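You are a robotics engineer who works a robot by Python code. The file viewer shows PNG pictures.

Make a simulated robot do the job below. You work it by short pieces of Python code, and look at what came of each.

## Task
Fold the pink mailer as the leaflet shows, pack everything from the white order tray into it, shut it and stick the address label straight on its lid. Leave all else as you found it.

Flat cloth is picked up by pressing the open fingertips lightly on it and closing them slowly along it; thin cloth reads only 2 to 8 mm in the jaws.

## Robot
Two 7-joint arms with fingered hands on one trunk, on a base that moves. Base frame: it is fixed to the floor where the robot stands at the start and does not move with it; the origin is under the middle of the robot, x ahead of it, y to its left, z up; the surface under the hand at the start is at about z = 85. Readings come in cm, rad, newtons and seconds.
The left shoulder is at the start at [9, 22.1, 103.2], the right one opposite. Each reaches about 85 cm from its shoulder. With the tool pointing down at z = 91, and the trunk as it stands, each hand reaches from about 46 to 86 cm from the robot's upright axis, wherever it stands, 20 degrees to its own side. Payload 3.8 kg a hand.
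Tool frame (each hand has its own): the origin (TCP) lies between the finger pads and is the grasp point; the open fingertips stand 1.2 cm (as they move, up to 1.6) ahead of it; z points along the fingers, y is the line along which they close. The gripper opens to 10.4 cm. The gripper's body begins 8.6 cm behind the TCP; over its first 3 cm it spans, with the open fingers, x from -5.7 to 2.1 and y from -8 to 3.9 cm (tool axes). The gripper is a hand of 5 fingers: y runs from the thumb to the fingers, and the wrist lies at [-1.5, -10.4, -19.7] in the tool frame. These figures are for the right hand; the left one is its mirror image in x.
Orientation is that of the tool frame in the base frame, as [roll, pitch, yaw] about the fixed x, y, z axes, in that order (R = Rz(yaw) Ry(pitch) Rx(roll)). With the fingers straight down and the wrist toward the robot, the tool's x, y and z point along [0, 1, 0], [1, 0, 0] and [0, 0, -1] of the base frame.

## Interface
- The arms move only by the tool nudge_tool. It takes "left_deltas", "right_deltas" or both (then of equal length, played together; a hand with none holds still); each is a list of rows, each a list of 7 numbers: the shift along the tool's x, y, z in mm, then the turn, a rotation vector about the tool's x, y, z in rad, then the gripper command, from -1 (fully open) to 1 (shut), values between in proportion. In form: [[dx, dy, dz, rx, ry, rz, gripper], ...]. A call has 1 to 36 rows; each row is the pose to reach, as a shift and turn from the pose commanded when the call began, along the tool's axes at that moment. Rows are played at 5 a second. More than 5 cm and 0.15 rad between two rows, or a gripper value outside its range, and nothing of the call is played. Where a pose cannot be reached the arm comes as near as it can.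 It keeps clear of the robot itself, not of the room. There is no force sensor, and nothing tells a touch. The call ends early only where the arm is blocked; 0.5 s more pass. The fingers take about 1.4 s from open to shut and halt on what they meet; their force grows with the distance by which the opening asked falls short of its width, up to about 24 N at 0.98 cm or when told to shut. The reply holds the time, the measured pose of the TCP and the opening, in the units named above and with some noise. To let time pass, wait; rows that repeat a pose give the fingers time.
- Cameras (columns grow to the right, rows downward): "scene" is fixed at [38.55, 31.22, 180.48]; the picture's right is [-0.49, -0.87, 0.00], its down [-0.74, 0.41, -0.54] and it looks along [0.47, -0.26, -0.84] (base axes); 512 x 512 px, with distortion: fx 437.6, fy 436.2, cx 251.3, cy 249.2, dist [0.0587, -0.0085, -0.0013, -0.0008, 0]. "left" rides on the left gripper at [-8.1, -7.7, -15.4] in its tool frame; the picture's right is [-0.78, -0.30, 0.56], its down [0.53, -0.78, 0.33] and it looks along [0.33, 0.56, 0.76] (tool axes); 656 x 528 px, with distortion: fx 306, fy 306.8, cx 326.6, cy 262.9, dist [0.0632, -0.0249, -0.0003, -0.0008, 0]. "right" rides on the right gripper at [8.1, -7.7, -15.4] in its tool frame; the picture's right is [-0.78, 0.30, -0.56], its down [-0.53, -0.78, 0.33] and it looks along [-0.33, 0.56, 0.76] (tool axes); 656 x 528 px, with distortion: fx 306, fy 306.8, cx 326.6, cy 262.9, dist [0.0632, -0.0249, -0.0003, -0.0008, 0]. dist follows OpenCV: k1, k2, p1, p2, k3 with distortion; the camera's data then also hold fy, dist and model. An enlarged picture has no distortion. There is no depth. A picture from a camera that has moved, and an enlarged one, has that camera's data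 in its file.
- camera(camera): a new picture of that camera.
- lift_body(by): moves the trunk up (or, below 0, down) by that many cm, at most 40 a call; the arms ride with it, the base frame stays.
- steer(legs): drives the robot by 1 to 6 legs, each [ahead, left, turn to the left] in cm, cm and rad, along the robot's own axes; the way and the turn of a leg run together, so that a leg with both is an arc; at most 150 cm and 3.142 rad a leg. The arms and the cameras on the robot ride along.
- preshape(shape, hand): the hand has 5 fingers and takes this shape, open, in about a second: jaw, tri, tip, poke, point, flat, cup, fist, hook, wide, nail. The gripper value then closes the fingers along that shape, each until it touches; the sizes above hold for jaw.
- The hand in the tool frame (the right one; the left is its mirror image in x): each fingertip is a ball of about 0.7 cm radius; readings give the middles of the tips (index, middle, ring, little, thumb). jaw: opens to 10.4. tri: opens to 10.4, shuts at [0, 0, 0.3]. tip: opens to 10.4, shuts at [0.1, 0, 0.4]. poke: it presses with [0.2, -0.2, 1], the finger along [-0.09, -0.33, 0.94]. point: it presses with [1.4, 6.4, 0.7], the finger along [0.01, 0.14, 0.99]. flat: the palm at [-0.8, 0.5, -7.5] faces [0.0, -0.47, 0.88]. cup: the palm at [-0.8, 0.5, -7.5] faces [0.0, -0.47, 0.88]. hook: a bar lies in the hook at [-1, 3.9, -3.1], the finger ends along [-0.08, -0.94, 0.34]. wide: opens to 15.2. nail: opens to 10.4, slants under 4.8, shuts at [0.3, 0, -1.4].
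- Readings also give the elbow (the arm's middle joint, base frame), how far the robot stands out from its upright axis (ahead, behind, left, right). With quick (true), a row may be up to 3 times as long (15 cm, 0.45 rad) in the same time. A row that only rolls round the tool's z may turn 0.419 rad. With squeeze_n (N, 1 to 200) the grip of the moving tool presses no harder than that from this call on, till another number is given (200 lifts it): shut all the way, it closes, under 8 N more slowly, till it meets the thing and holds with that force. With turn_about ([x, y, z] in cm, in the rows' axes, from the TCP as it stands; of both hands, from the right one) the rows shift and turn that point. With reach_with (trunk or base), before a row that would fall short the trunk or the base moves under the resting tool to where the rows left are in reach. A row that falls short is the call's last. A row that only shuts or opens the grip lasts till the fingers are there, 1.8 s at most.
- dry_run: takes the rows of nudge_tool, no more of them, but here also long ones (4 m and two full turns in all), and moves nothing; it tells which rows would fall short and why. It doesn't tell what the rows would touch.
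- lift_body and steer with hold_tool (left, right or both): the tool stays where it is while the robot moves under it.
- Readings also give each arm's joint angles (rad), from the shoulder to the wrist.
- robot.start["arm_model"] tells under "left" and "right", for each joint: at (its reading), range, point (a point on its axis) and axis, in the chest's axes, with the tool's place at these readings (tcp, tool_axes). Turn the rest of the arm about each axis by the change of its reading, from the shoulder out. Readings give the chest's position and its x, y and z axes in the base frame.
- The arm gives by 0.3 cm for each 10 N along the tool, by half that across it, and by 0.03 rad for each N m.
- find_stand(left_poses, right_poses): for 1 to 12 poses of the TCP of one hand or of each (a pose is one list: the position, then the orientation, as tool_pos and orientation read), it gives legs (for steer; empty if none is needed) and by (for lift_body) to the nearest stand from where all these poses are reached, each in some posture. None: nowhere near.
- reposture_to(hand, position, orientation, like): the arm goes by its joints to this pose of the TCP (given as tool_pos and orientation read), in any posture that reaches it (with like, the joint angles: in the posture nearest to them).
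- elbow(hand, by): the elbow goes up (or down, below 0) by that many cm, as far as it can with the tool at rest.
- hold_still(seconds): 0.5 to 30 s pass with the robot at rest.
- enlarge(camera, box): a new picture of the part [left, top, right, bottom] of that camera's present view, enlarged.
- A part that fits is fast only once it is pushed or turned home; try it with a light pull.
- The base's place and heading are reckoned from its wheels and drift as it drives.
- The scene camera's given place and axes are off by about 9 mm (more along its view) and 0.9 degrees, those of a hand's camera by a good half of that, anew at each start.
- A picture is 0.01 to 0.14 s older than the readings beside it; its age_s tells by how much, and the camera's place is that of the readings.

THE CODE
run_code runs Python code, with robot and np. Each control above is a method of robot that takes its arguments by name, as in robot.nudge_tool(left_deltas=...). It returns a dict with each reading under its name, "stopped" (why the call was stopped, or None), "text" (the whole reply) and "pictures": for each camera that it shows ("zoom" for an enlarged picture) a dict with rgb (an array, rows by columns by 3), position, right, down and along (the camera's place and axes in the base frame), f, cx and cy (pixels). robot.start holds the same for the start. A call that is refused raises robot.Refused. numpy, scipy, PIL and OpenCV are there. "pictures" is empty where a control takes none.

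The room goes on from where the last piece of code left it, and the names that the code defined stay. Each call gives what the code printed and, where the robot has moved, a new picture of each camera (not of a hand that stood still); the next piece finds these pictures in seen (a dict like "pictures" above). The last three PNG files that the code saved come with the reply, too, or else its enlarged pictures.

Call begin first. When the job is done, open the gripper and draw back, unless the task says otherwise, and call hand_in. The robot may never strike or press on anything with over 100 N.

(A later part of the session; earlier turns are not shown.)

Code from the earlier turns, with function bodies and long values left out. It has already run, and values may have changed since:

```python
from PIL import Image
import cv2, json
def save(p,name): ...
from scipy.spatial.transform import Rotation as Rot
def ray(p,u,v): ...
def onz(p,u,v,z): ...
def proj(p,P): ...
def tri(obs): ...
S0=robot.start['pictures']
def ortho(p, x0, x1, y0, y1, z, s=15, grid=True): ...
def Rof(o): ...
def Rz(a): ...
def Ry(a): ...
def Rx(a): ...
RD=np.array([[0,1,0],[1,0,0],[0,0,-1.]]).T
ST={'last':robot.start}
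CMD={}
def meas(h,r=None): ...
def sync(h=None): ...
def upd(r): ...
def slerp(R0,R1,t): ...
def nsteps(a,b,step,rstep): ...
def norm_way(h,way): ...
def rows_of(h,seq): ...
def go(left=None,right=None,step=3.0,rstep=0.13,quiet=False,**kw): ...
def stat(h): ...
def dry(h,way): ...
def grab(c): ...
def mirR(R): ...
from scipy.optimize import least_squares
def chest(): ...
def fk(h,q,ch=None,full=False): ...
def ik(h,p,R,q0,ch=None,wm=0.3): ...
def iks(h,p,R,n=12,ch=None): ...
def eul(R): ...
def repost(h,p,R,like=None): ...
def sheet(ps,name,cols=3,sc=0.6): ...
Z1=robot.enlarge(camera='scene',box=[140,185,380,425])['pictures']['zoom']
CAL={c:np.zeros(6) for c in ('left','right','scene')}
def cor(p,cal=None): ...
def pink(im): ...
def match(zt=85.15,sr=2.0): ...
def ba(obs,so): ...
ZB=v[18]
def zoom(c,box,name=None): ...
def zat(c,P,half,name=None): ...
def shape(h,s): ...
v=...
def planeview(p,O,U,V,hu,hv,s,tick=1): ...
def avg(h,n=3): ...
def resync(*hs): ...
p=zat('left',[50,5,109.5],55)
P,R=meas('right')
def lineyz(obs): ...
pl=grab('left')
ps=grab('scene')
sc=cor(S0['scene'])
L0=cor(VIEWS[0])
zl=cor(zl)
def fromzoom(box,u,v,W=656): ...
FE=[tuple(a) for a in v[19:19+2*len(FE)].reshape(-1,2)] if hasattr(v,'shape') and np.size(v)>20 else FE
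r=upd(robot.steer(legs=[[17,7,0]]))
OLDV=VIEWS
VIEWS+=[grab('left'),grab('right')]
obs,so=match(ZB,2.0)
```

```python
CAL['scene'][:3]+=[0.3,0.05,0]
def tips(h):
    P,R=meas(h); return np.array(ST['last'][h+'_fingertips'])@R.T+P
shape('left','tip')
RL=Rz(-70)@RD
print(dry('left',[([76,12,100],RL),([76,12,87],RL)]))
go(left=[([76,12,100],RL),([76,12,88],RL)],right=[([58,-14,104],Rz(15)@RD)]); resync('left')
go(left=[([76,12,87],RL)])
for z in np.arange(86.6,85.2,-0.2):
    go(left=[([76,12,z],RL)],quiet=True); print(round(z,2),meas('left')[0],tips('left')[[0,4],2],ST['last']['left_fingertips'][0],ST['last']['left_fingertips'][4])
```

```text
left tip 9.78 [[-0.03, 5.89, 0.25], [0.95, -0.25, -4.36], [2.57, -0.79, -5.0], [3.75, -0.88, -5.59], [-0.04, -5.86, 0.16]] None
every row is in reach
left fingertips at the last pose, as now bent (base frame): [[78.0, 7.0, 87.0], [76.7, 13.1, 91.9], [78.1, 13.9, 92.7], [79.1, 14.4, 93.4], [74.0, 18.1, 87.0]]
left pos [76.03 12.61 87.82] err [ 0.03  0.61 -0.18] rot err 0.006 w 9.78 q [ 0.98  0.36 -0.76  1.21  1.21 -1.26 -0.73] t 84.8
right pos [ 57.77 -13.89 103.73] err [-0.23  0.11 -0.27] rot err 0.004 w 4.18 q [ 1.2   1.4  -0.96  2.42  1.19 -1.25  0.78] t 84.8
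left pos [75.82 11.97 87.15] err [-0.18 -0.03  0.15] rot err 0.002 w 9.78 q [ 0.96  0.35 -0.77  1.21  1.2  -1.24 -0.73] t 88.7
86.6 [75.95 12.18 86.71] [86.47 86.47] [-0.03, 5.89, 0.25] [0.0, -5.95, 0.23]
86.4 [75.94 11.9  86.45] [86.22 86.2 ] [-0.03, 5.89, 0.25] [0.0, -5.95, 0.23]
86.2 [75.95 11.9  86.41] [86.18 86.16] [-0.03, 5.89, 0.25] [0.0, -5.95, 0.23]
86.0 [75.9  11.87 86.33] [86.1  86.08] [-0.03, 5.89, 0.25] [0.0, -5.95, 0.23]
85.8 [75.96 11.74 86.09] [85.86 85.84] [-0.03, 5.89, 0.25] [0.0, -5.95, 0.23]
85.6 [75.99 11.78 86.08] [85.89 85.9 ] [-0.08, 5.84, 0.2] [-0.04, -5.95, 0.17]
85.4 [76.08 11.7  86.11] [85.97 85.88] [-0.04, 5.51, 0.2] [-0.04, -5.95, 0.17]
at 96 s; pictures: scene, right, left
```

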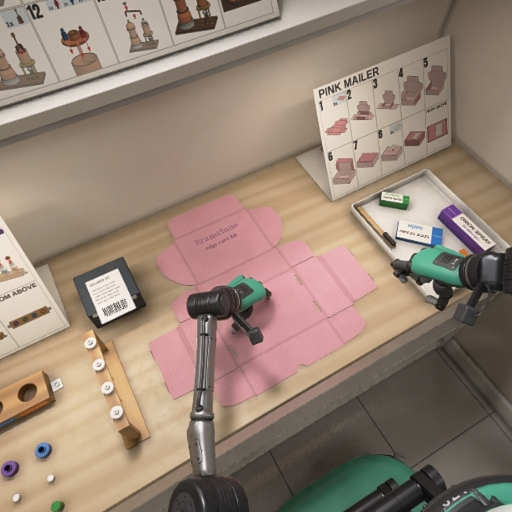

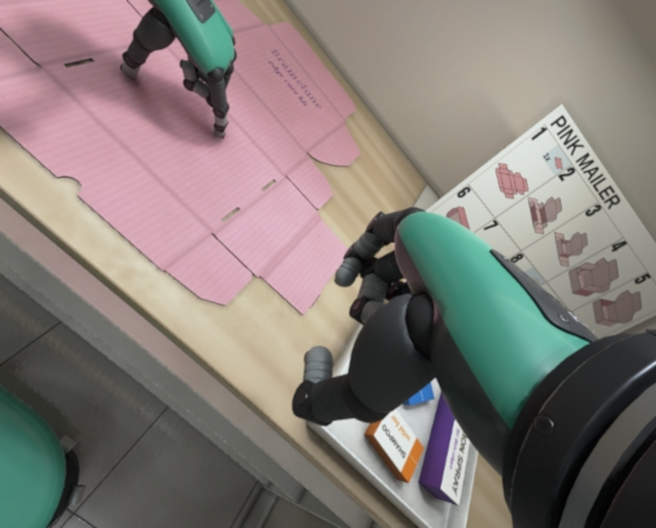

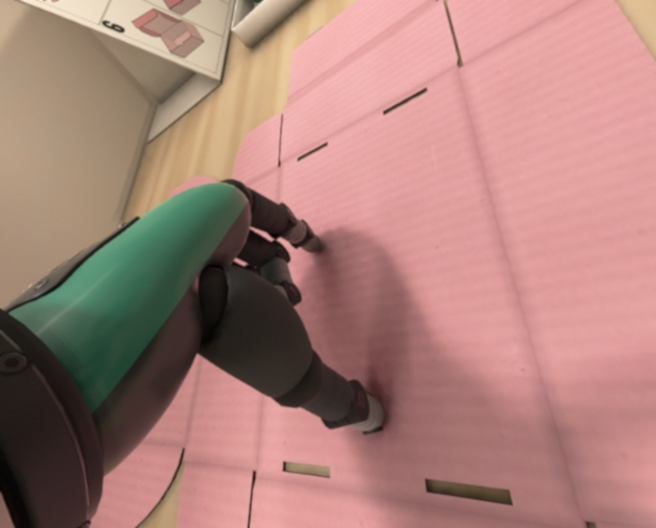

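```python
NEWV=VIEWS; VIEWS=OLDV; CAL['scene'][:3]-=[0.3,0.05,0]
obs,so=match(ZB,0.8)
def ba2(obs,so,z):
    nf=len(FE); nv=len(VIEWS)
    def f(v):
        cal={'left':v[0:6],'right':v[6:12],'scene':v[12:18]}; P=np.c_[v[18:18+2*nf].reshape(nf,2),np.full(nf,z)]
        dv=v[18+2*nf:].reshape(nv,6); res=[]
        for vi,p in enumerate(VIEWS):
            c2={p['cam']:cal[p['cam']]+dv[vi]}; oo=[o for o in obs if o[0]==vi]
            res.append(((proj(cor(p,c2),P[[o[1] for o in oo]])-np.array([o[2] for o in oo]))/0.4).ravel())
        res.append(((proj(cor(Z1,cal),P)-np.array(so))/0.6).ravel())
        for c,sg in (('left',0.5),('right',0.5),('scene',1.0)): res.append(cal[c][:3]/(0.7*sg)); res.append(cal[c][3:]/(0.012*sg))
        res.append((dv[:,:3]/0.06).ravel()); res.append((dv[:,3:]/0.002).ravel())
        return np.concatenate(res)
    sol=least_squares(f,np.r_[CAL['left'],CAL['right'],CAL['scene'],np.array(FE).ravel(),np.zeros(nv*6)],loss='soft_l1',x_scale='jac')
    print('rms',np.sqrt(np.mean(sol.fun**2))); return sol.x
vv=ba2(obs,so,85.17); ZB=85.17
for i,c in enumerate(('left','right','scene')): CAL[c]=vv[6*i:6*i+6].copy(); print(c,CAL[c][:3],np.degrees(CAL[c][3:]))
CAL['scene'][:3]+=[0.3,0.05,0]
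Image.fromarray(ortho(cor(Z1),52,113,-25,40,ZB,15)).save('a.png')
def ftip(h,i): return np.array(ST['last'][h+'_fingertips'][i],float)
def at(P,R,off): return (np.array(P,float)-R@np.array(off,float),R)
RT=Ry(-20)@RD
TH=ftip('right',4); print(TH)
print(dry('right',[at([57,2,92],RT,TH),at([57,2,87],RT,TH)]))
go(right=[at([57,2,92],RT,TH),at([57,2,87.5],RT,TH)]); resync('right')
for z in np.arange(86.6,85.5,-0.2):
    go(right=[at([57,2,z],RT,TH)],quiet=True); print(round(z,2),tips('right')[4],ftip('right',4))
```

```text
rms 0.4721914425220778
left [ 0.51 -0.15  0.6 ] [-0.04  0.18 -0.74]
right [ 0.1  -0.22 -0.81] [ 0.14 -0.11 -0.23]
scene [ 0.31  0.02 -0.29] [0.53 0.08 0.52]
[ 0.16 -2.9  -1.52]
every row is in reach
right fingertips at the last pose, as now bent (base frame): [[62.3, 2.1, 88.7], [58.1, 1.2, 90.7], [57.6, -0.4, 91.4], [57.2, -1.6, 92.0], [56.9, 2.2, 86.9]]
right pos [60.22  2.27 87.05] err [-0.02  0.43 -0.01] rot err 0.005 w 4.18 q [ 0.88  0.7  -1.48  2.22 -0.14 -1.5   1.51] t 101.2
86.6 [56.97  1.97 86.41] [ 0.16 -2.9  -1.52]
86.4 [56.97  1.85 86.24] [ 0.16 -2.9  -1.52]
86.2 [57.03  1.98 86.18] [ 0.16 -2.9  -1.52]
86.0 [57.03  1.89 85.98] [ 0.16 -2.9  -1.52]
85.8 [57.15  1.93 85.9 ] [ 0.23 -2.73 -1.53]
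85.6 [56.86  1.88 85.92] [ 0.13 -2.8  -1.52]
at 112 s; pictures: scene, right, left, a.png
```

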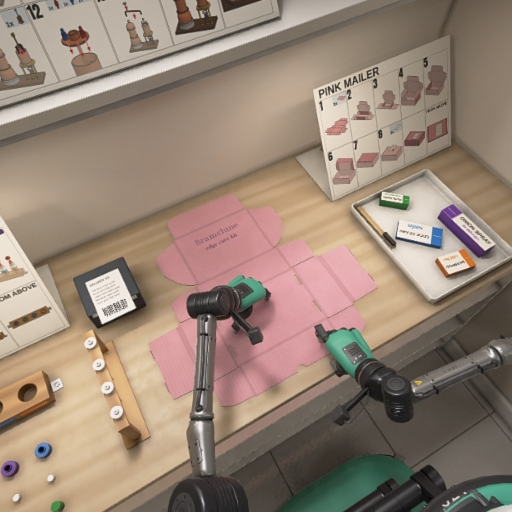

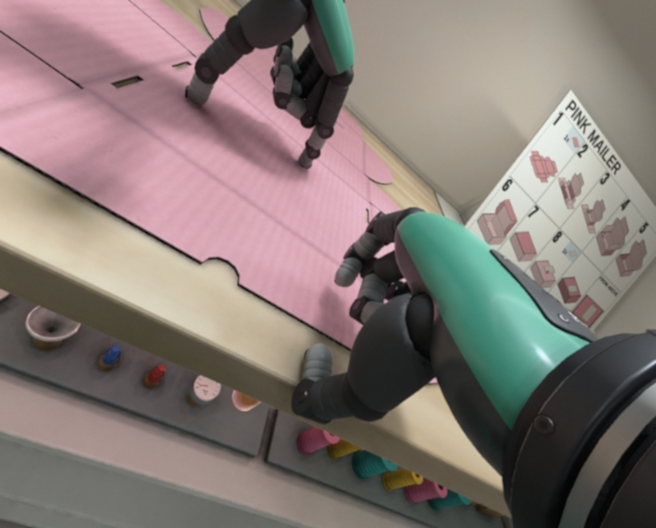

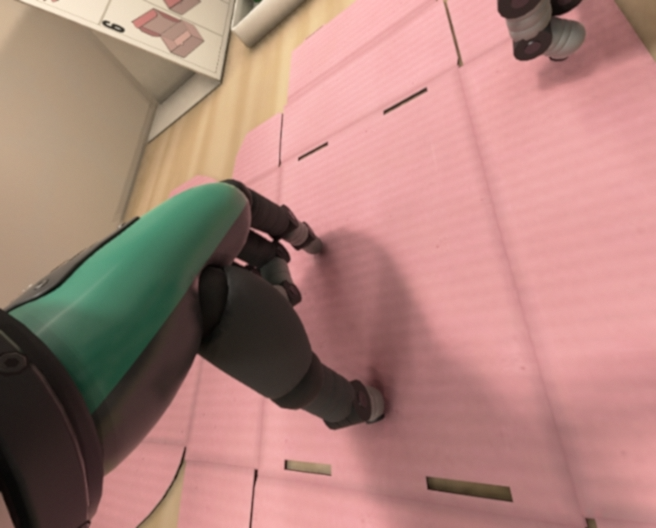

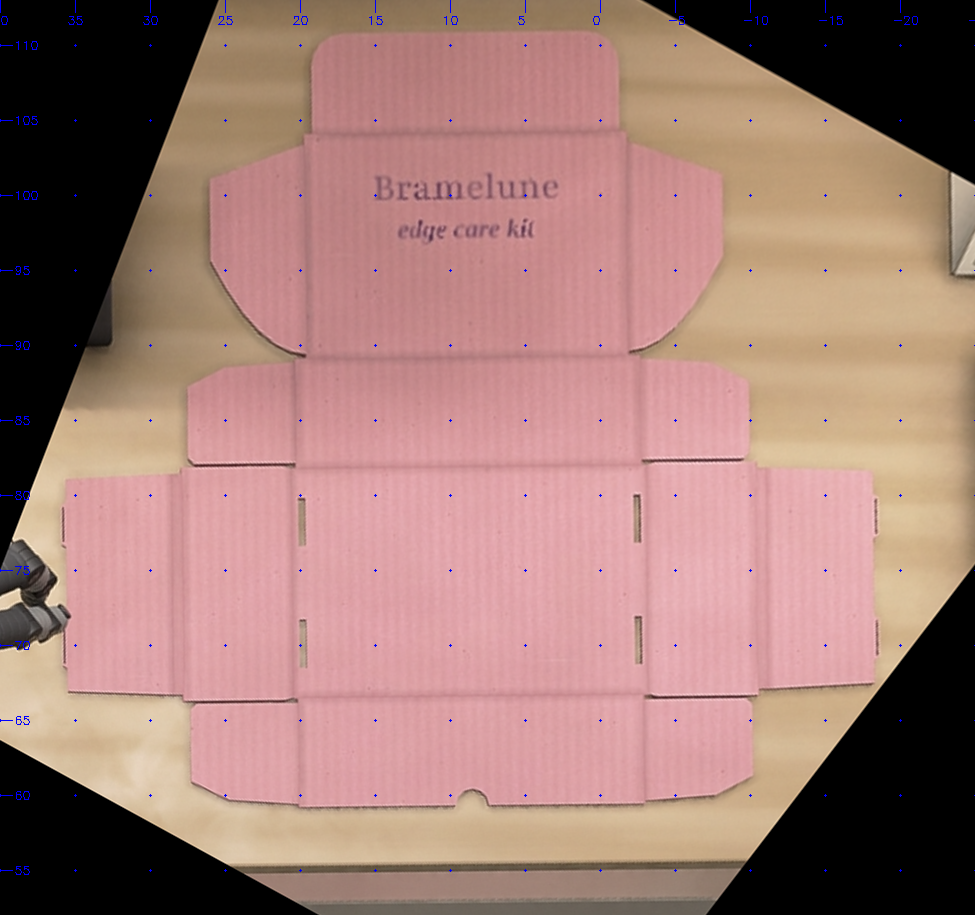

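```python
for x in [58.5,59.0,59.3,59.6,59.9]:
    go(right=[at([x,2,85.75],RT,TH)],quiet=True,step=0.5); print(x,tips('right')[4],ftip('right',4))
a=zat('right',[59.5,3,85.5],44)
HX=66.7
def arcx(th,r,hx=HX,y=2,n=0.0): 
    t=np.radians(th); return np.array([hx-r*np.cos(t)-n*np.sin(t)*-1,y,85.1+r*np.sin(t)+n*np.cos(t)])
go(right=[at(arcx(th,6.85,n=0.75),RT,TH) for th in (3,6,9,12,15)],quiet=True); print(tips('right')[4],ftip('right',4))
b=zat('right',tips('right')[4],44)
sheet([a,b],'a.png',2,0.8)
```

```text
58.5 [58.14  2.14 85.85] [ 0.5  -2.99 -1.53]
59.0 [58.73  2.13 85.86] [ 0.34 -2.96 -1.44]
59.3 [58.99  2.19 85.9 ] [ 0.33 -2.86 -1.49]
59.6 [59.11  2.15 85.89] [ 0.38 -2.9  -1.52]
59.9 [59.23  2.02 85.97] [ 0.33 -2.94 -1.55]
[60.16  1.95 87.47] [ 0.12 -2.95 -1.49]
at 125 s; pictures: scene, right, left, a.png
```

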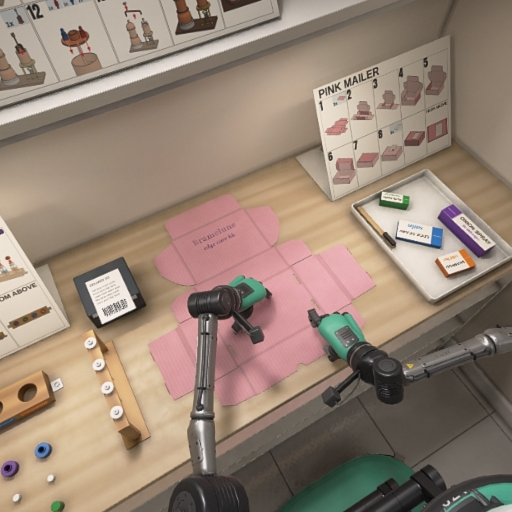

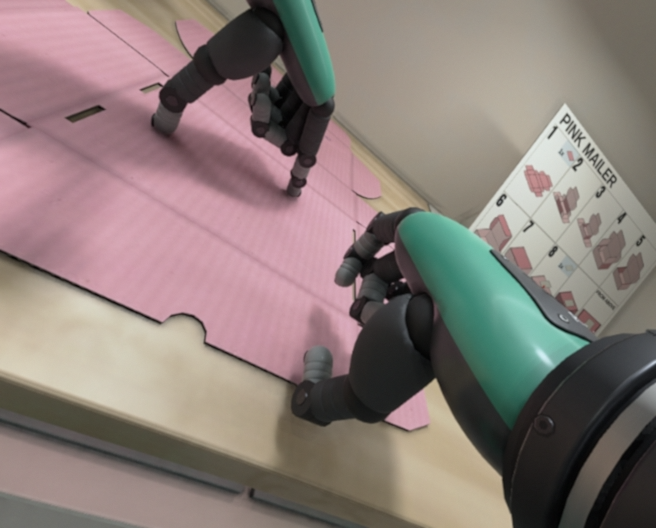

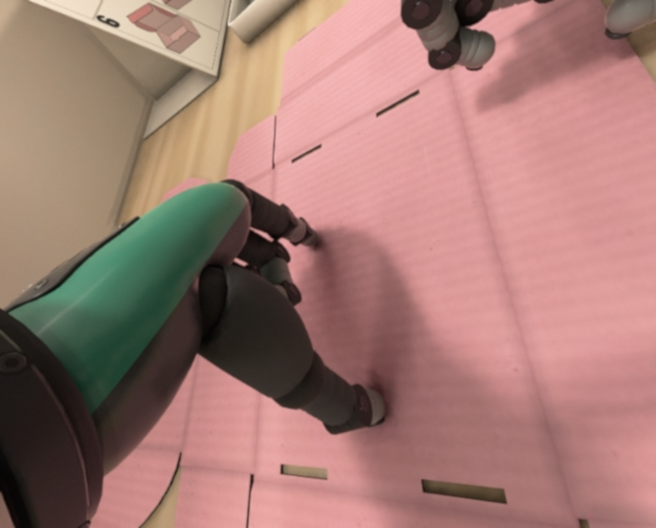

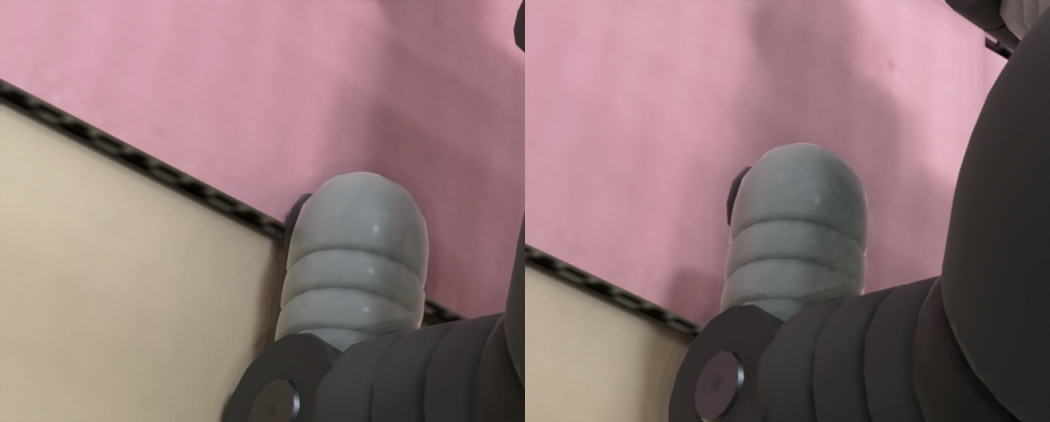

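```python
go(right=[([62,-8,98],RD)],left=[([76,12,92],RL)])
RV=Rz(-60)@Ry(-35)@RD
print(dry('left',[([74,33,110],RV)]).split('\n')[0])
go(left=[([74,22,106],RL),([72,33,110],RV)]); 
go(right=[([73,16,105],Rz(30)@RD)]); resync('left','right')
P,R=meas('right')
ims=[]
for off in ([0.2,-3.3,-1.8],[0.2,3.3,-1.8]):
    p=zat('left',P+R@off,44); ims.append(planeview(cor(p),P+R@[0.2,np.sign(off[1])*3,-2],R@[0,-1,0],R@[0,0,-1],3,2.5,85))
sheet(ims,'a.png',2,1); print(ST['last']['right_fingertips'], R.T@(cor(p)['position']-P))
```

```text
left pos [75.93 11.75 92.29] err [-0.07 -0.25  0.29] rot err 0.003 w 9.86 q [ 1.02  0.36 -0.74  1.28  1.21 -1.32 -0.66] t 129.0
right pos [61.63 -8.09 97.9 ] err [-0.37 -0.09 -0.1 ] rot err 0.007 w 4.24 q [ 1.13  1.01 -1.11  2.3   0.77 -1.51  1.17] t 129.0
every row is in reach
left pos [ 72.13  33.   110.34] err [0.13 0.   0.34] rot err 0.008 w 9.86 q [ 0.64  0.82 -0.01  1.61  1.82 -1.29 -0.83] t 131.7
right pos [ 73.06  15.62 104.88] err [ 0.06 -0.38 -0.12] rot err 0.009 w 4.24 q [ 1.44  0.19 -1.16  1.45  0.93 -1.37  0.61] t 134.2
[[0.07, 2.85, -1.37], [-0.87, -0.37, -4.75], [-2.5, -0.77, -5.53], [-3.58, -0.77, -6.23], [0.12, -2.95, -1.49]] [ 30.47  -0.15 -13.08]
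at 136 s; pictures: scene, right, left, a.png
```

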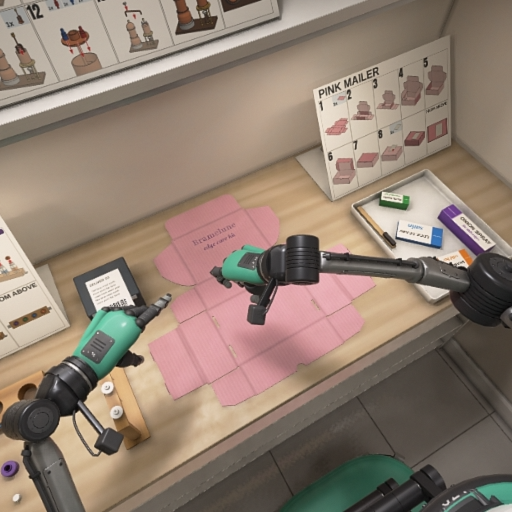

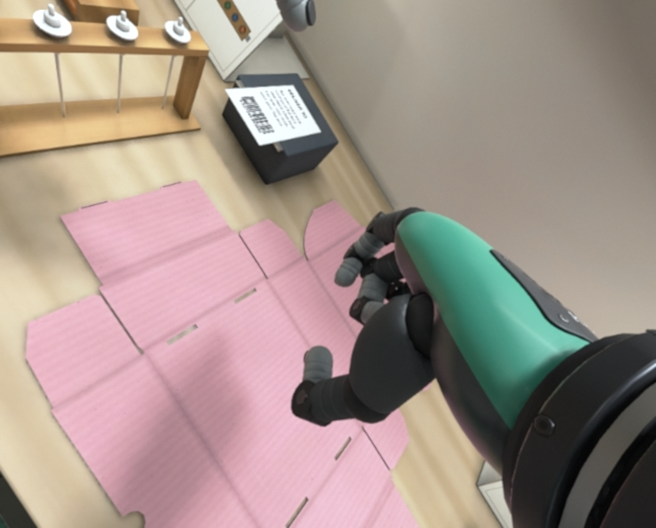

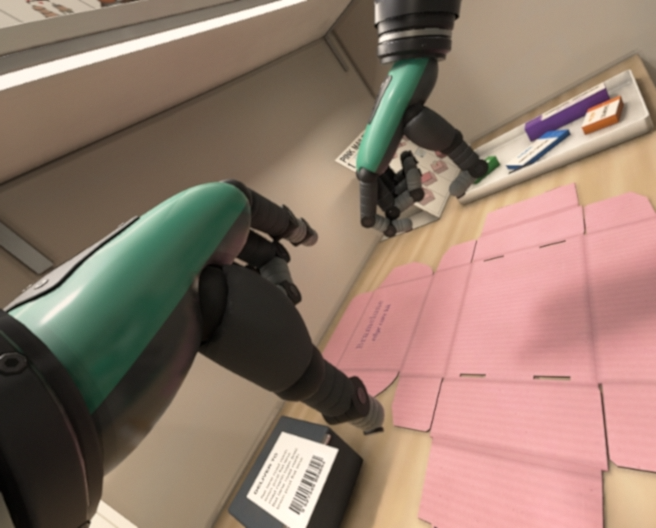

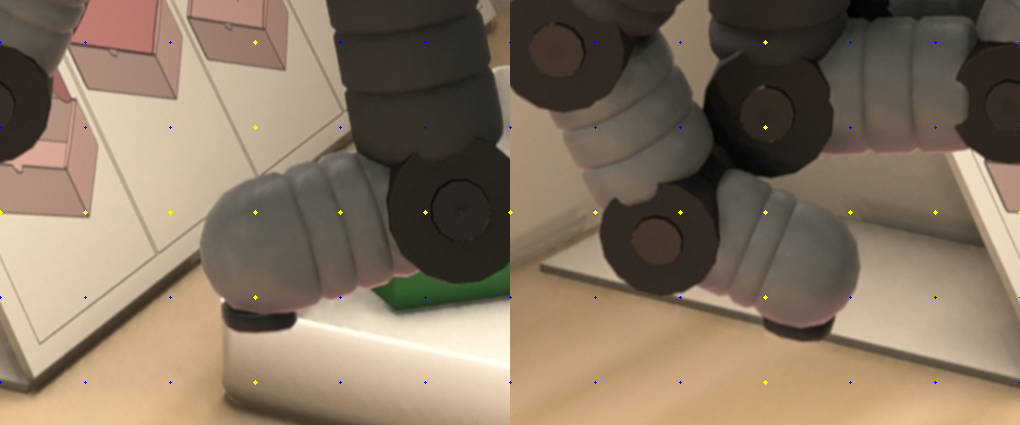

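```python
BX=dict(x=74.3,y=8.63,th=0.55,f=0,b=0,l=0,t=0,wl=0,wr=0,efl=0,efr=0,ebl=0,ebr=0,sl=0,sr=0,pl=0,pr=0,il=0,ir=0)
LX,LY,HW=7.63,11.77,7.3
def child(F,o,u,ang):
    # F=(origin,3x3); panel frame: col0 out from hinge, col1 along hinge, col2 inner-face normal
    O,A=F; u3=A@np.array([u[0],u[1],0.]); n=A[:,2]; w=np.cross(n,u3); t=np.radians(ang)
    return (O+A@np.array([o[0],o[1],0.]),np.c_[u3*np.cos(t)+n*np.sin(t),w,n*np.cos(t)-u3*np.sin(t)])
def frames(B=None):
    B=B or BX; F={'base':(np.array([B['x'],B['y'],85.1+B.get('z',0)]),Rz(B['th']))}
    F['f']=child(F['base'],(-LX,0),(-1,0),B['f']); F['b']=child(F['base'],(LX,0),(1,0),B['b'])
    F['l']=child(F['b'],(7.27,0),(1,0),B['l']); F['t']=child(F['l'],(15,0),(1,0),B['t'])
    for s,k in ((1,'l'),(-1,'r')):
        F['w'+k]=child(F['l'],(0,s*10.77),(0,s),B['w'+k])
        F['ef'+k]=child(F['f'],(0,-s*11.53),(0,-s),B['ef'+k]); F['eb'+k]=child(F['b'],(0,s*11.53),(0,s),B['eb'+k])
        F['s'+k]=child(F['base'],(0,s*LY),(0,s),B['s'+k]); F['p'+k]=child(F['s'+k],(7.4,0),(1,0),B['p'+k]); F['i'+k]=child(F['p'+k],(0.85,0),(1,0),B['i'+k])
    return F
def rect(a,b,h): return [(a,-h),(b,-h),(b,h),(a,h)]
EAR=[(0,0.2),(7.3,0.2),(7.3,5.6),(4.8,6.85),(0,7.25)]; WING=[(0,0.2),(2.2,1),(4.5,3.3),(6.5,6.4),(6.5,12),(0,14.2)]
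OUT={'base':rect(-LX,LX,LY),'f':rect(0,7.33,11.53),'b':rect(0,7.27,11.53),'l':rect(0,15,10.77),'t':[(0,-10.27),(5.3,-10.27),(6.73,-8.8),(6.73,8.8),(5.3,10.27),(0,10.27)]}
for s,k in ((1,'l'),(-1,'r')):
    OUT['w'+k]=[(a,-s*b) for a,b in WING]; OUT['eb'+k]=[(a,-s*b) for a,b in EAR]; OUT['ef'+k]=[(a,s*b) for a,b in EAR]
    OUT['s'+k]=rect(0,7.4,7.75); OUT['p'+k]=rect(0,0.85,7.4); OUT['i'+k]=[(0,-7.4),(6.95,-7.1),(6.95,7.1),(0,7.4)]
def pp(k,u,w,n=0,B=None):
    O,A=frames(B)[k]; return O+A@np.array([u,w,n],float)
def overlay(p,B=None,keys=None,sc=1):
    pc=cor(p); im=cv2.resize(p['rgb'],None,fx=sc,fy=sc,interpolation=cv2.INTER_CUBIC); F=frames(B)
    polys=[(k,OUT[k]) for k in OUT if keys is None or k in keys]+[('base',[(a,s*11),(a+3.15,s*11),(a+3.15,s*11.5),(a,s*11.5)]) for a in (-5.65,2.5) for s in (1,-1)]
    for k,pl in polys:
        O,A=F[k]; pl=np.array(pl,float)
        for i in range(len(pl)):
            a,b=pl[i],pl[(i+1)%len(pl)]; n=max(2,int(np.linalg.norm(b-a)*2))
            Q=O+np.c_[np.linspace(a,b,n),np.zeros(n)]@A.T
            D=Q-pc['position']; ok=(D@pc['along'])/np.linalg.norm(D,axis=1)>0.5
            for u,v in proj(pc,Q)[ok]:
                if abs(u)<3000 and abs(v)<3000: cv2.circle(im,(int(round((u+.5)*sc-.5)),int(round((v+.5)*sc-.5))),1,(0,60,255),-1)
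    return im
def ov(p,name='a.png',**k): Image.fromarray(overlay(p,**k)).save(name)
def fit(obs,keys):
    # obs: (picture,u,v,panel,pu,pw)
    def f(v):
        B=dict(BX); B.update(zip(keys,v)); return np.concatenate([proj(cor(p),pp(k,a,b,0,B))[0]-[u,w] for p,u,w,k,a,b in obs])
    s=least_squares(f,[BX[k] for k in keys]); BX.update(zip(keys,map(float,s.x))); print({k:round(BX[k],2) for k in keys},'res',s.fun.round(1))
REF=ortho(cor(Z1),62,87,-8,25,ZB,16,False)
def locate(p,which=(0,1,2,3),sr=2.5,thr=0.6,use=True):
    # finds the floor slots in picture p
    pc=cor(p); A=[];Bq=[]; s=16; B0=dict(BX); B0.update(x=74.3,y=8.63,th=0.55)
    for i in which:
        loc=np.array([(-4.08,11.25),(4.08,11.25),(-4.08,-11.25),(4.08,-11.25)][i]); 
        O0,A0=frames(B0)['base']; O1,A1=frames()['base']
        T=planeview(cor(Z1),O0+A0@[*loc,0.07],-A0[:,1],A0[:,0],0.9,2.3,s,tick=50); I=planeview(pc,O1+A1@[*loc,0.07],-A1[:,1],A1[:,0],0.9+sr,2.3+sr,s,tick=50)
        T=cv2.medianBlur(T,5); I=cv2.medianBlur(I,5)
        res=cv2.matchTemplate(pink(I),pink(T),cv2.TM_CCOEFF_NORMED); _,mv,_,(cx,cy)=cv2.minMaxLoc(res)
        d=np.array([sr-cy/s,sr-cx/s]); print(i,round(mv,2),d,end='; ')
        if mv>thr: A.append(loc); Bq.append((O1+A1@[*(loc+d),0])[:2])
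    if len(A)>=2 and use:
        A=np.array(A);Bq=np.array(Bq); a=A-A.mean(0); b=Bq-Bq.mean(0); th=np.arctan2((a[:,0]*b[:,1]-a[:,1]*b[:,0]).sum(),(a*b).sum())
        c=Bq.mean(0)-Rz(np.degrees(th))[:2,:2]@A.mean(0); BX.update(x=float(c[0]),y=float(c[1]),th=float(np.degrees(th)))
    print({k:round(BX[k],2) for k in ('x','y','th')})
go(right=[([62,-8,100],RD)])
z=zoom('scene',[140,185,380,425]); locate(z); ov(z,sc=1.6)
```

```text
right pos [ 62.15  -7.67 100.06] err [0.15 0.33 0.06] rot err 0.004 w 4.24 q [ 1.18  0.99 -1.07  2.29  0.83 -1.55  1.14] t 138.1
0 0.94 [0. 0.]; 1 0.88 [0.06 0.19]; 2 0.85 [0. 0.]; 3 0.77 [0.06 0.06]; {'x': 74.33, 'y': 8.69, 'th': 0.65}
at 138 s; pictures: scene, right, a.png
```

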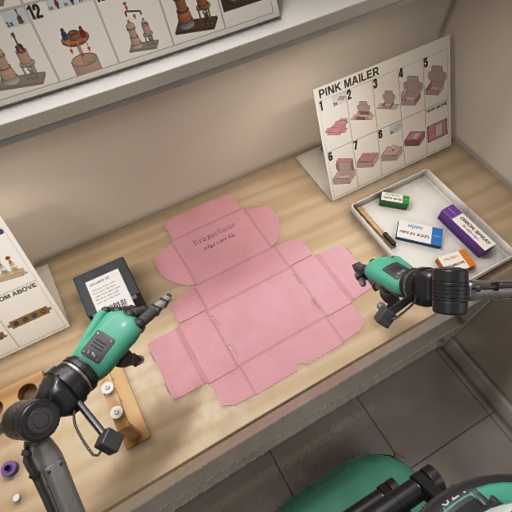

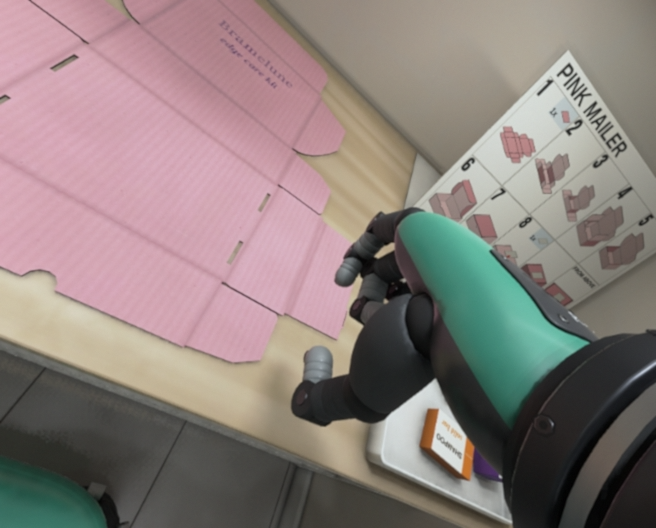

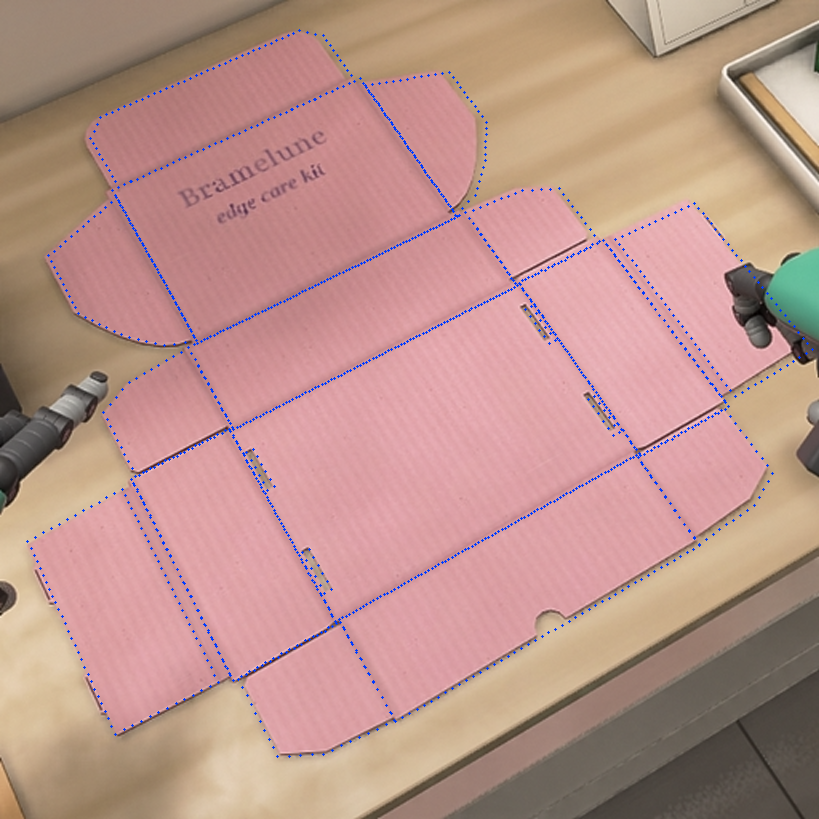

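```python
def planeview(p,O,U,V,hu,hv,s,tick=1):
    us=np.arange(-hu,hu,1/s); vs=np.arange(hv,-hv,-1/s)
    A,B=np.meshgrid(us,vs); P=np.array(O)+A.reshape(-1,1)*np.array(U)+B.reshape(-1,1)*np.array(V)
    uv=proj(p,P).reshape(len(vs),len(us),2).astype(np.float32)
    im=cv2.remap(p['rgb'],uv[...,0],uv[...,1],cv2.INTER_CUBIC)
    if tick<40:
      for a in np.arange(-int(hu/tick),int(hu/tick)+1)*tick:
        for b in np.arange(-int(hv/tick),int(hv/tick)+1)*tick:
            cv2.circle(im,(int((a+hu)*s),int((hv-b)*s)),2 if (a==0 or b==0) else 1,(255,255,0) if (a==0 or b==0) else (0,0,255),-1)
    return im
locate(z)
RL=Rz(-88)@RD
go(left=[([74,22,106],RL),([77,10,100],RL),([77,10,88],RL)],quiet=True); resync('left')
go(left=[([77,10,86.5],RL),([77,10,85.45],RL)],step=1)
RT=Rz(BX['th'])@Ry(-3)@RD
E=pp('f',7.33,4); print('edge',E)
go(right=[at([57.8,E[1],92],RT,TH),at([57.8,E[1],87.5],RT,TH)]); resync('right')
for z in (86.4,86.1,85.9,85.8):
    go(right=[at([57.8,E[1],z],RT,TH)],quiet=True); print(round(z,2),tips('right')[4],tips('right')[0],ftip('right',4))
for x in [58.6,59.0,59.3,59.6]:
    go(right=[at([x,E[1],85.8],RT,TH)],quiet=True,step=0.5); print(x,tips('right')[4],ftip('right',4))
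a=zat('right',[59.5,E[1],85.5],44,'a.png')
```

```text
0 0.98 [0.06 0.  ]; 1 0.98 [0.06 0.12]; 2 0.95 [0.38 0.  ]; 3 0.93 [0.38 0.12]; {'x': 74.55, 'y': 8.76, 'th': 1.46}
left pos [77.08  9.81 85.94] err [ 0.08 -0.19  0.49] rot err 0.005 w 9.79 q [ 1.11  0.18 -0.8   0.82  1.33 -1.33 -1.18] t 144.3
edge [59.7   4.38 85.1 ]
right pos [60.6   4.47 85.95] err [-0.18  0.18 -0.18] rot err 0.003 w 4.24 q [ 1.02  0.6  -1.42  2.08  0.32 -1.5   1.4 ] t 147.1
86.4 [57.75  4.35 86.38] [63.55  4.49 86.59] [ 0.12 -2.95 -1.49]
86.1 [57.91  4.35 86.13] [63.71  4.49 86.34] [ 0.12 -2.95 -1.49]
85.9 [58.06  4.33 85.93] [63.86  4.47 86.14] [ 0.12 -2.95 -1.49]
85.8 [58.05  4.33 85.93] [63.85  4.47 86.14] [ 0.12 -2.95 -1.49]
58.6 [58.7   4.22 85.9 ] [ 0.12 -2.95 -1.49]
59.0 [59.05  4.07 85.79] [ 0.12 -2.95 -1.49]
59.3 [59.18  4.22 86.02] [ 0.19 -2.96 -1.43]
59.6 [59.47  4.26 85.84] [ 0.17 -2.86 -1.49]
at 161 s; pictures: scene, right, left, a.png
```

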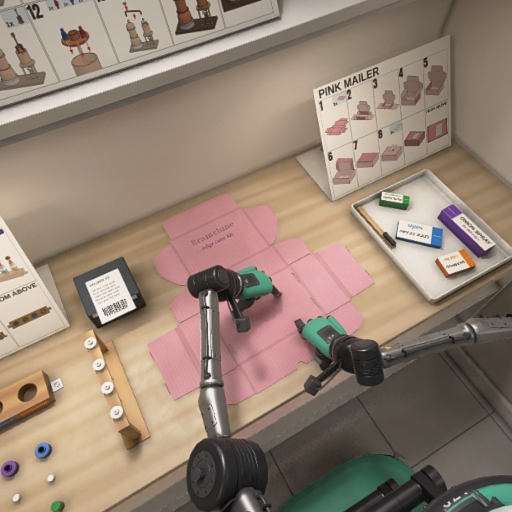

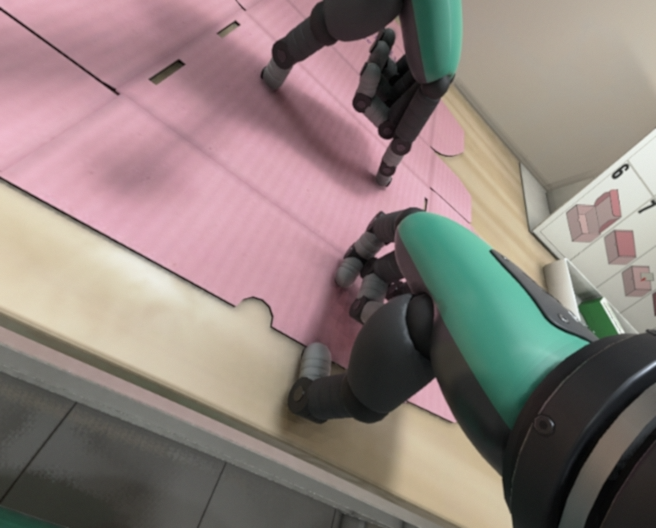

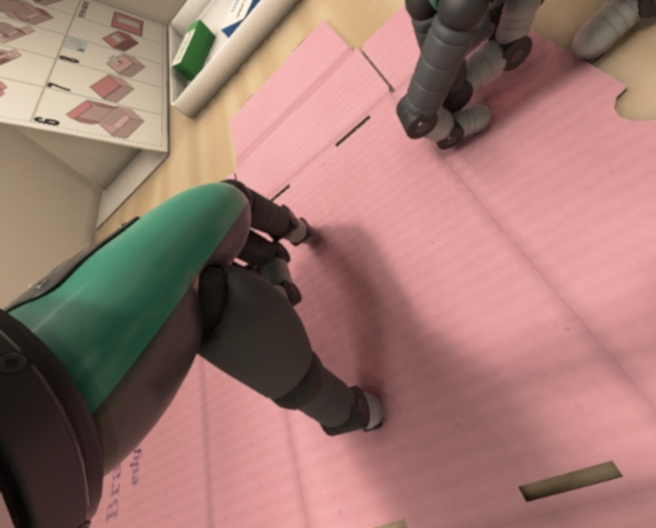

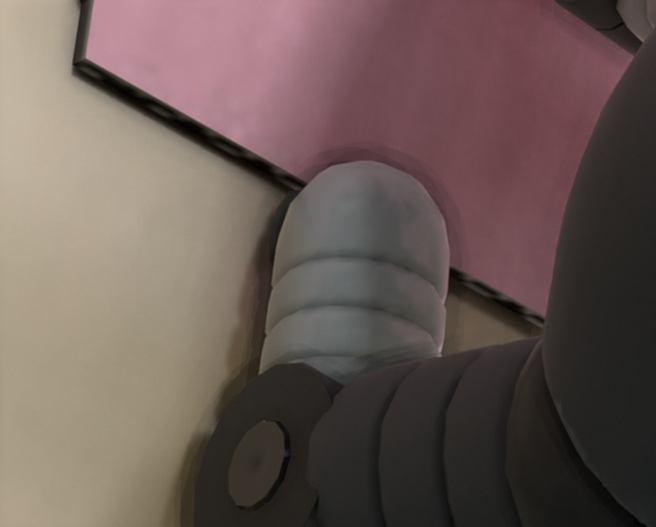

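```python
go(right=[at([59.9,E[1],85.8],RT,TH)],quiet=True,step=0.5); print(tips('right')[4],ftip('right',4))
a=zat('left',[59.7,E[1],85.5],44)
way=[]
for th in (1.5,3,4.5,6,8,10,12):
    t=np.radians(th); way.append(at([59.9+7.33*(1-np.cos(t))+0.1,E[1],85.8+7.33*np.sin(t)],RT,TH))
go(right=way,quiet=True); print(tips('right')[4],ftip('right',4))
b=zat('left',[59.7,E[1],86],44); sheet([a,b],'a.png',2,0.8)
```

```text
[60.03  4.3  86.  ] [ 0.41 -2.83 -1.54]
[60.23  4.17 87.44] [ 0.08 -2.92 -1.5 ]
at 169 s; pictures: scene, right, left, a.png
```

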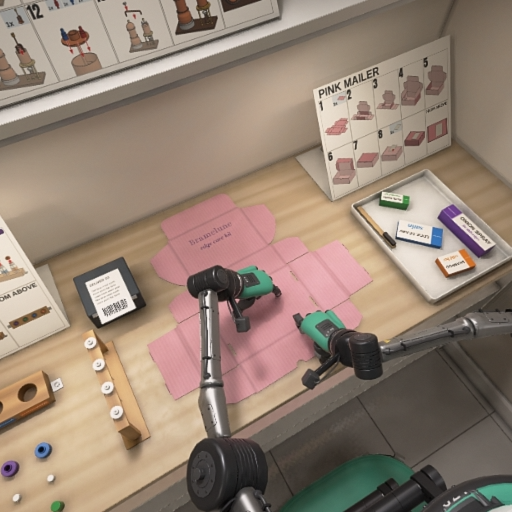

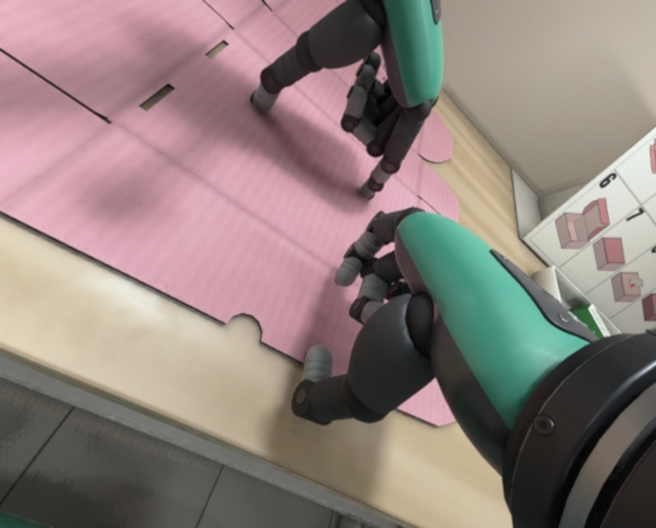

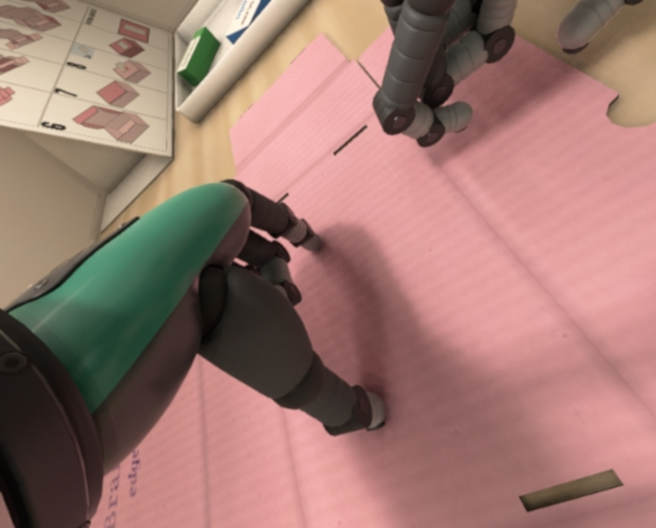

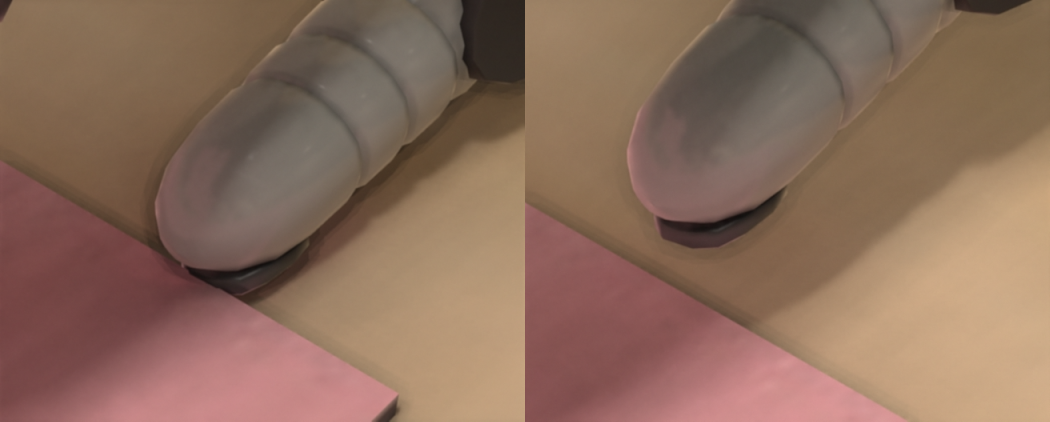

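```python
go(right=[([60,-4,94],RD),([58,-14,102],Rz(15)@RD)],quiet=True)
go(left=[([77,10,85.75],RL)],step=1)
z=zoom('scene',[140,185,380,425]); locate(z,(0,2,3))
go(left=[([69.3,9.7,85.75],Rz(-3)@RL)],step=0.7)
BX['x']-=7.5; BX['th']=0.5
z=zoom('scene',[150,200,400,450]); locate(z); ov(z,sc=1.4)
```

```text
left pos [77.06  9.64 86.17] err [ 0.06 -0.36  0.42] rot err 0.012 w 8.57 q [ 1.11  0.18 -0.8   0.83  1.34 -1.33 -1.18] t 173.8
0 0.93 [ 0.44 -0.06]; 2 0.93 [ 1.   -0.06]; 3 0.92 [1.   0.12]; {'x': 75.27, 'y': 8.81, 'th': 2.88}
left pos [69.51  9.63 86.28] err [ 0.21 -0.07  0.53] rot err 0.019 w 8.89 q [ 0.9   0.37 -0.79  1.33  1.32 -1.36 -0.98] t 177.8
0 0.29 [0.06 0.25]; 1 0.54 [-1.5  -0.19]; 2 0.51 [1. 0.]; 3 0.91 [-0.44 -0.19]; {'x': 67.77, 'y': 8.81, 'th': 0.5}
at 179 s; pictures: scene, right, left, a.png
```

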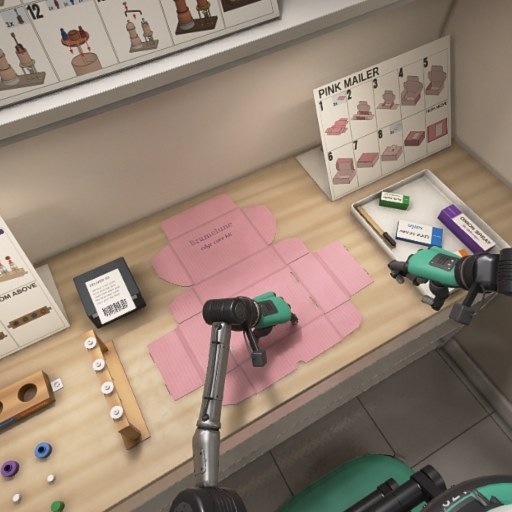

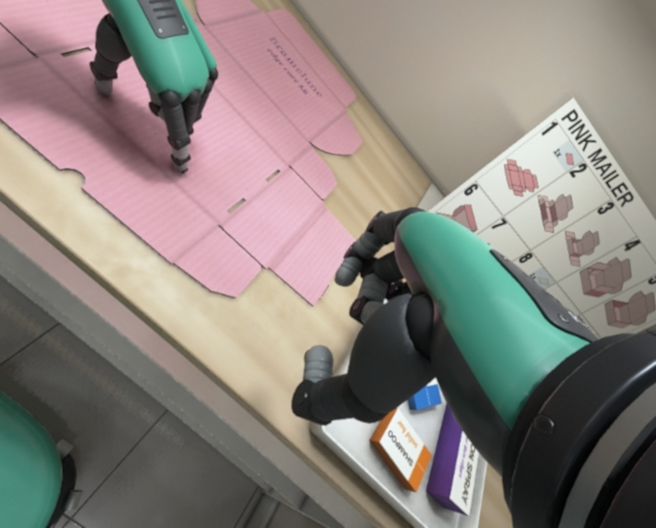

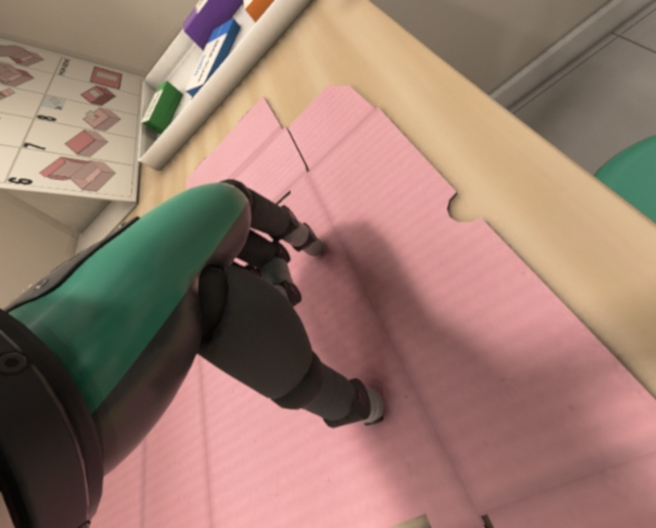

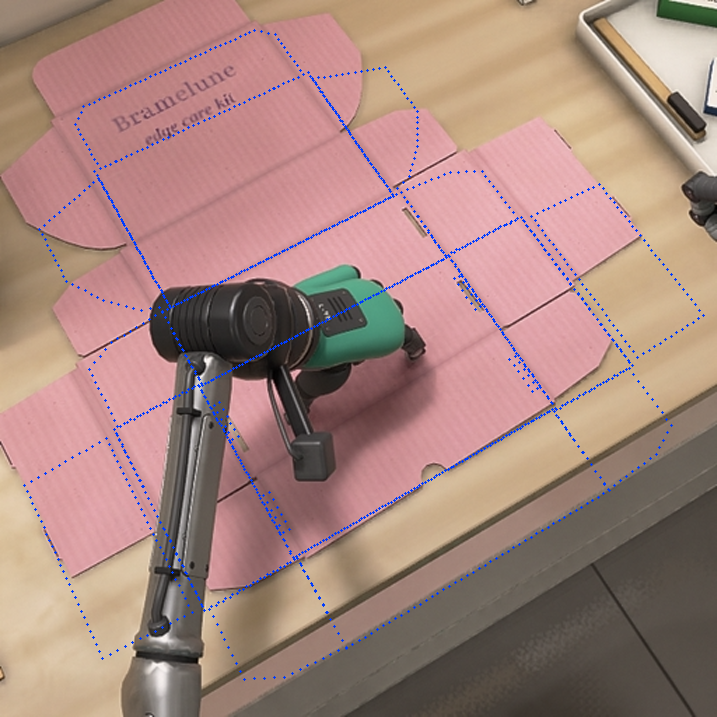

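```python
BX.update(x=75.27,y=8.81,th=2.88)
print(tips('left')[[0,4]],ST['last']['left_fingertips'])
zat('right',tips('left')[[0,4]].mean(0),50,'a.png')
go(left=[([69.3,9.7,88],None)],step=1); print(tips('left')[[0,4]],ST['last']['left_fingertips'])
```

```text
[[69.4   4.61 85.95]
 [69.46 15.54 86.1 ]] [[-0.06, 5.01, 0.41], [0.87, -0.39, -4.63], [2.47, -0.68, -5.55], [3.58, -0.82, -6.1], [-0.12, -5.91, 0.08]]
left pos [69.41  9.58 88.07] err [ 0.11 -0.12  0.07] rot err 0.004 w 10.25 q [ 0.94  0.38 -0.81  1.36  1.34 -1.38 -0.95] t 183.5
[[69.19  3.86 87.83]
 [69.5  15.59 87.86]] [[-0.11, 5.72, 0.26], [0.87, -0.39, -4.63], [2.47, -0.68, -5.55], [3.58, -0.82, -6.1], [-0.02, -6.01, 0.19]]
at 183 s; pictures: scene, left, a.png
```

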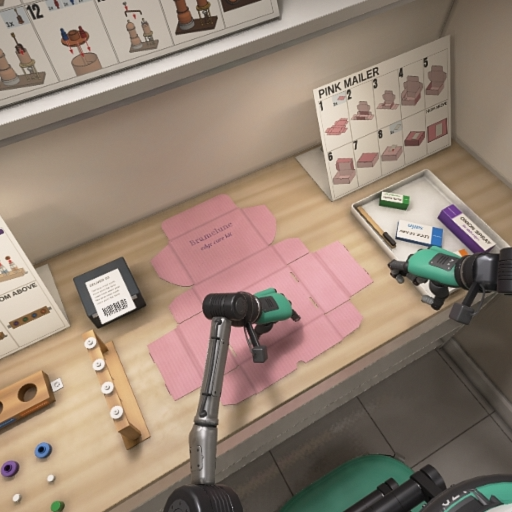

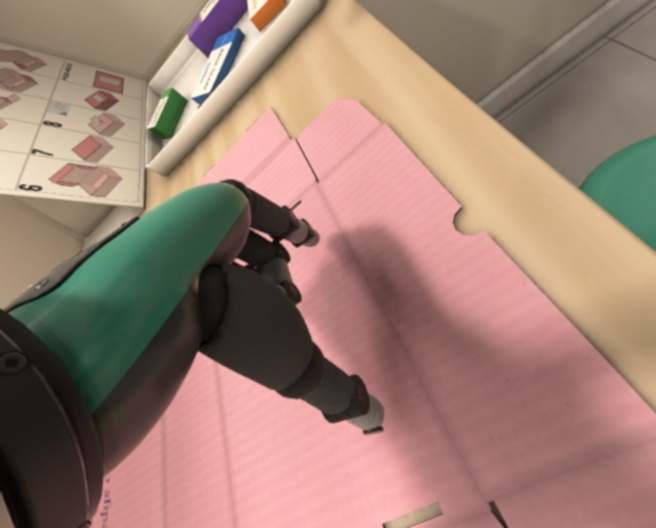

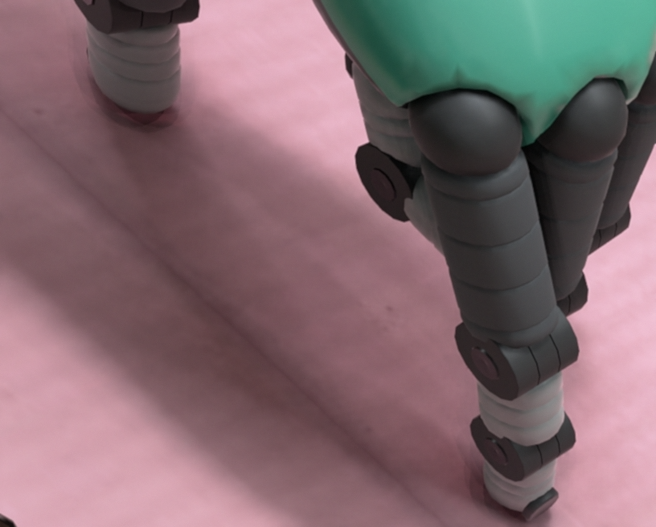

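```python
go(left=[([64,22,98],Rz(-35)@RD)],right=[([64,-5,98],Rz(35)@RD)],quiet=True)
shape('left','flat'); shape('right','flat'); resync('left','right')
ML=ftip('left',1); MR=ftip('right',1)
RFL=Rz(-35)@RD@Ry(8); RFR=Rz(35)@RD@Ry(-8)
print(np.array(ST['last']['left_fingertips'])@RFL.T, np.array(ST['last']['right_fingertips'])@RFR.T)
go(left=[at([77,18,88],RFL,ML)],right=[at([77,-0.5,88],RFR,MR)]); resync('left','right')
for z in (86.4,85.9,85.5,85.1,84.7):
    go(left=[at([77,18,z],RFL,ML)],right=[at([77,-0.5,z],RFR,MR)],quiet=True)
    print(z,tips('left')[:3,2],meas('left')[0]-CMD['left'][0],tips('right')[:3,2],meas('right')[0]-CMD['right'][0])
```

```text
left flat 0.01 [[-1.24, 9.57, -2.27], [0.97, 10.3, -1.59], [3.26, 9.32, -1.81], [5.62, 6.84, -3.0], [-4.67, 5.21, -4.5]] None
right flat 9.59 [[1.07, 9.47, -2.28], [-1.07, 10.28, -1.73], [-3.31, 9.18, -1.75], [-5.67, 6.72, -2.82], [4.87, 5.26, -4.52]] None
[[ 7.07 -6.71  2.34]
 [ 9.11 -5.49  1.97]
 [ 9.65 -3.22  2.88]
 [ 8.99 -0.2   4.37]
 [ 1.98 -7.1   4.07]] [[7.06 6.76 2.25]
 [9.17 5.39 2.09]
 [9.67 3.2  3.  ]
 [9.11 0.3  4.29]
 [1.98 6.97 4.05]]
left pos [67.65 23.76 86.06] err [-0.24  0.27  0.03] rot err 0.007 w 0.01 q [ 0.54  0.83 -0.67  1.96  0.71 -1.11  0.12] t 191.6
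right pos [68.26 -5.91 86.25] err [ 0.43 -0.02  0.34] rot err 0.007 w 0.03 q [ 1.05  0.89 -1.28  1.92  0.76 -0.96  0.45] t 191.6
86.4 [86.78 86.45 87.35] [-0.2  -0.14  0.07] [86.38 86.21 86.97] [-0.03 -0.27 -0.12]
85.9 [86.17 85.85 86.75] [-0.15 -0.11 -0.04] [86.14 85.99 86.72] [-0.05 -0.14  0.11]
85.5 [85.99 85.83 86.58] [-0.06 -0.14  0.12] [85.91 85.83 86.46] [-0.21 -0.09  0.19]
85.1 [85.98 85.8  86.45] [ 0.04 -0.14  0.28] [85.9  85.87 86.5 ] [-0.02 -0.19  0.51]
84.7 [85.99 85.87 86.48] [ 0.03 -0.12  0.59] [85.87 85.79 86.41] [ 0.01 -0.    0.69]
at 196 s; pictures: scene, right, left
```

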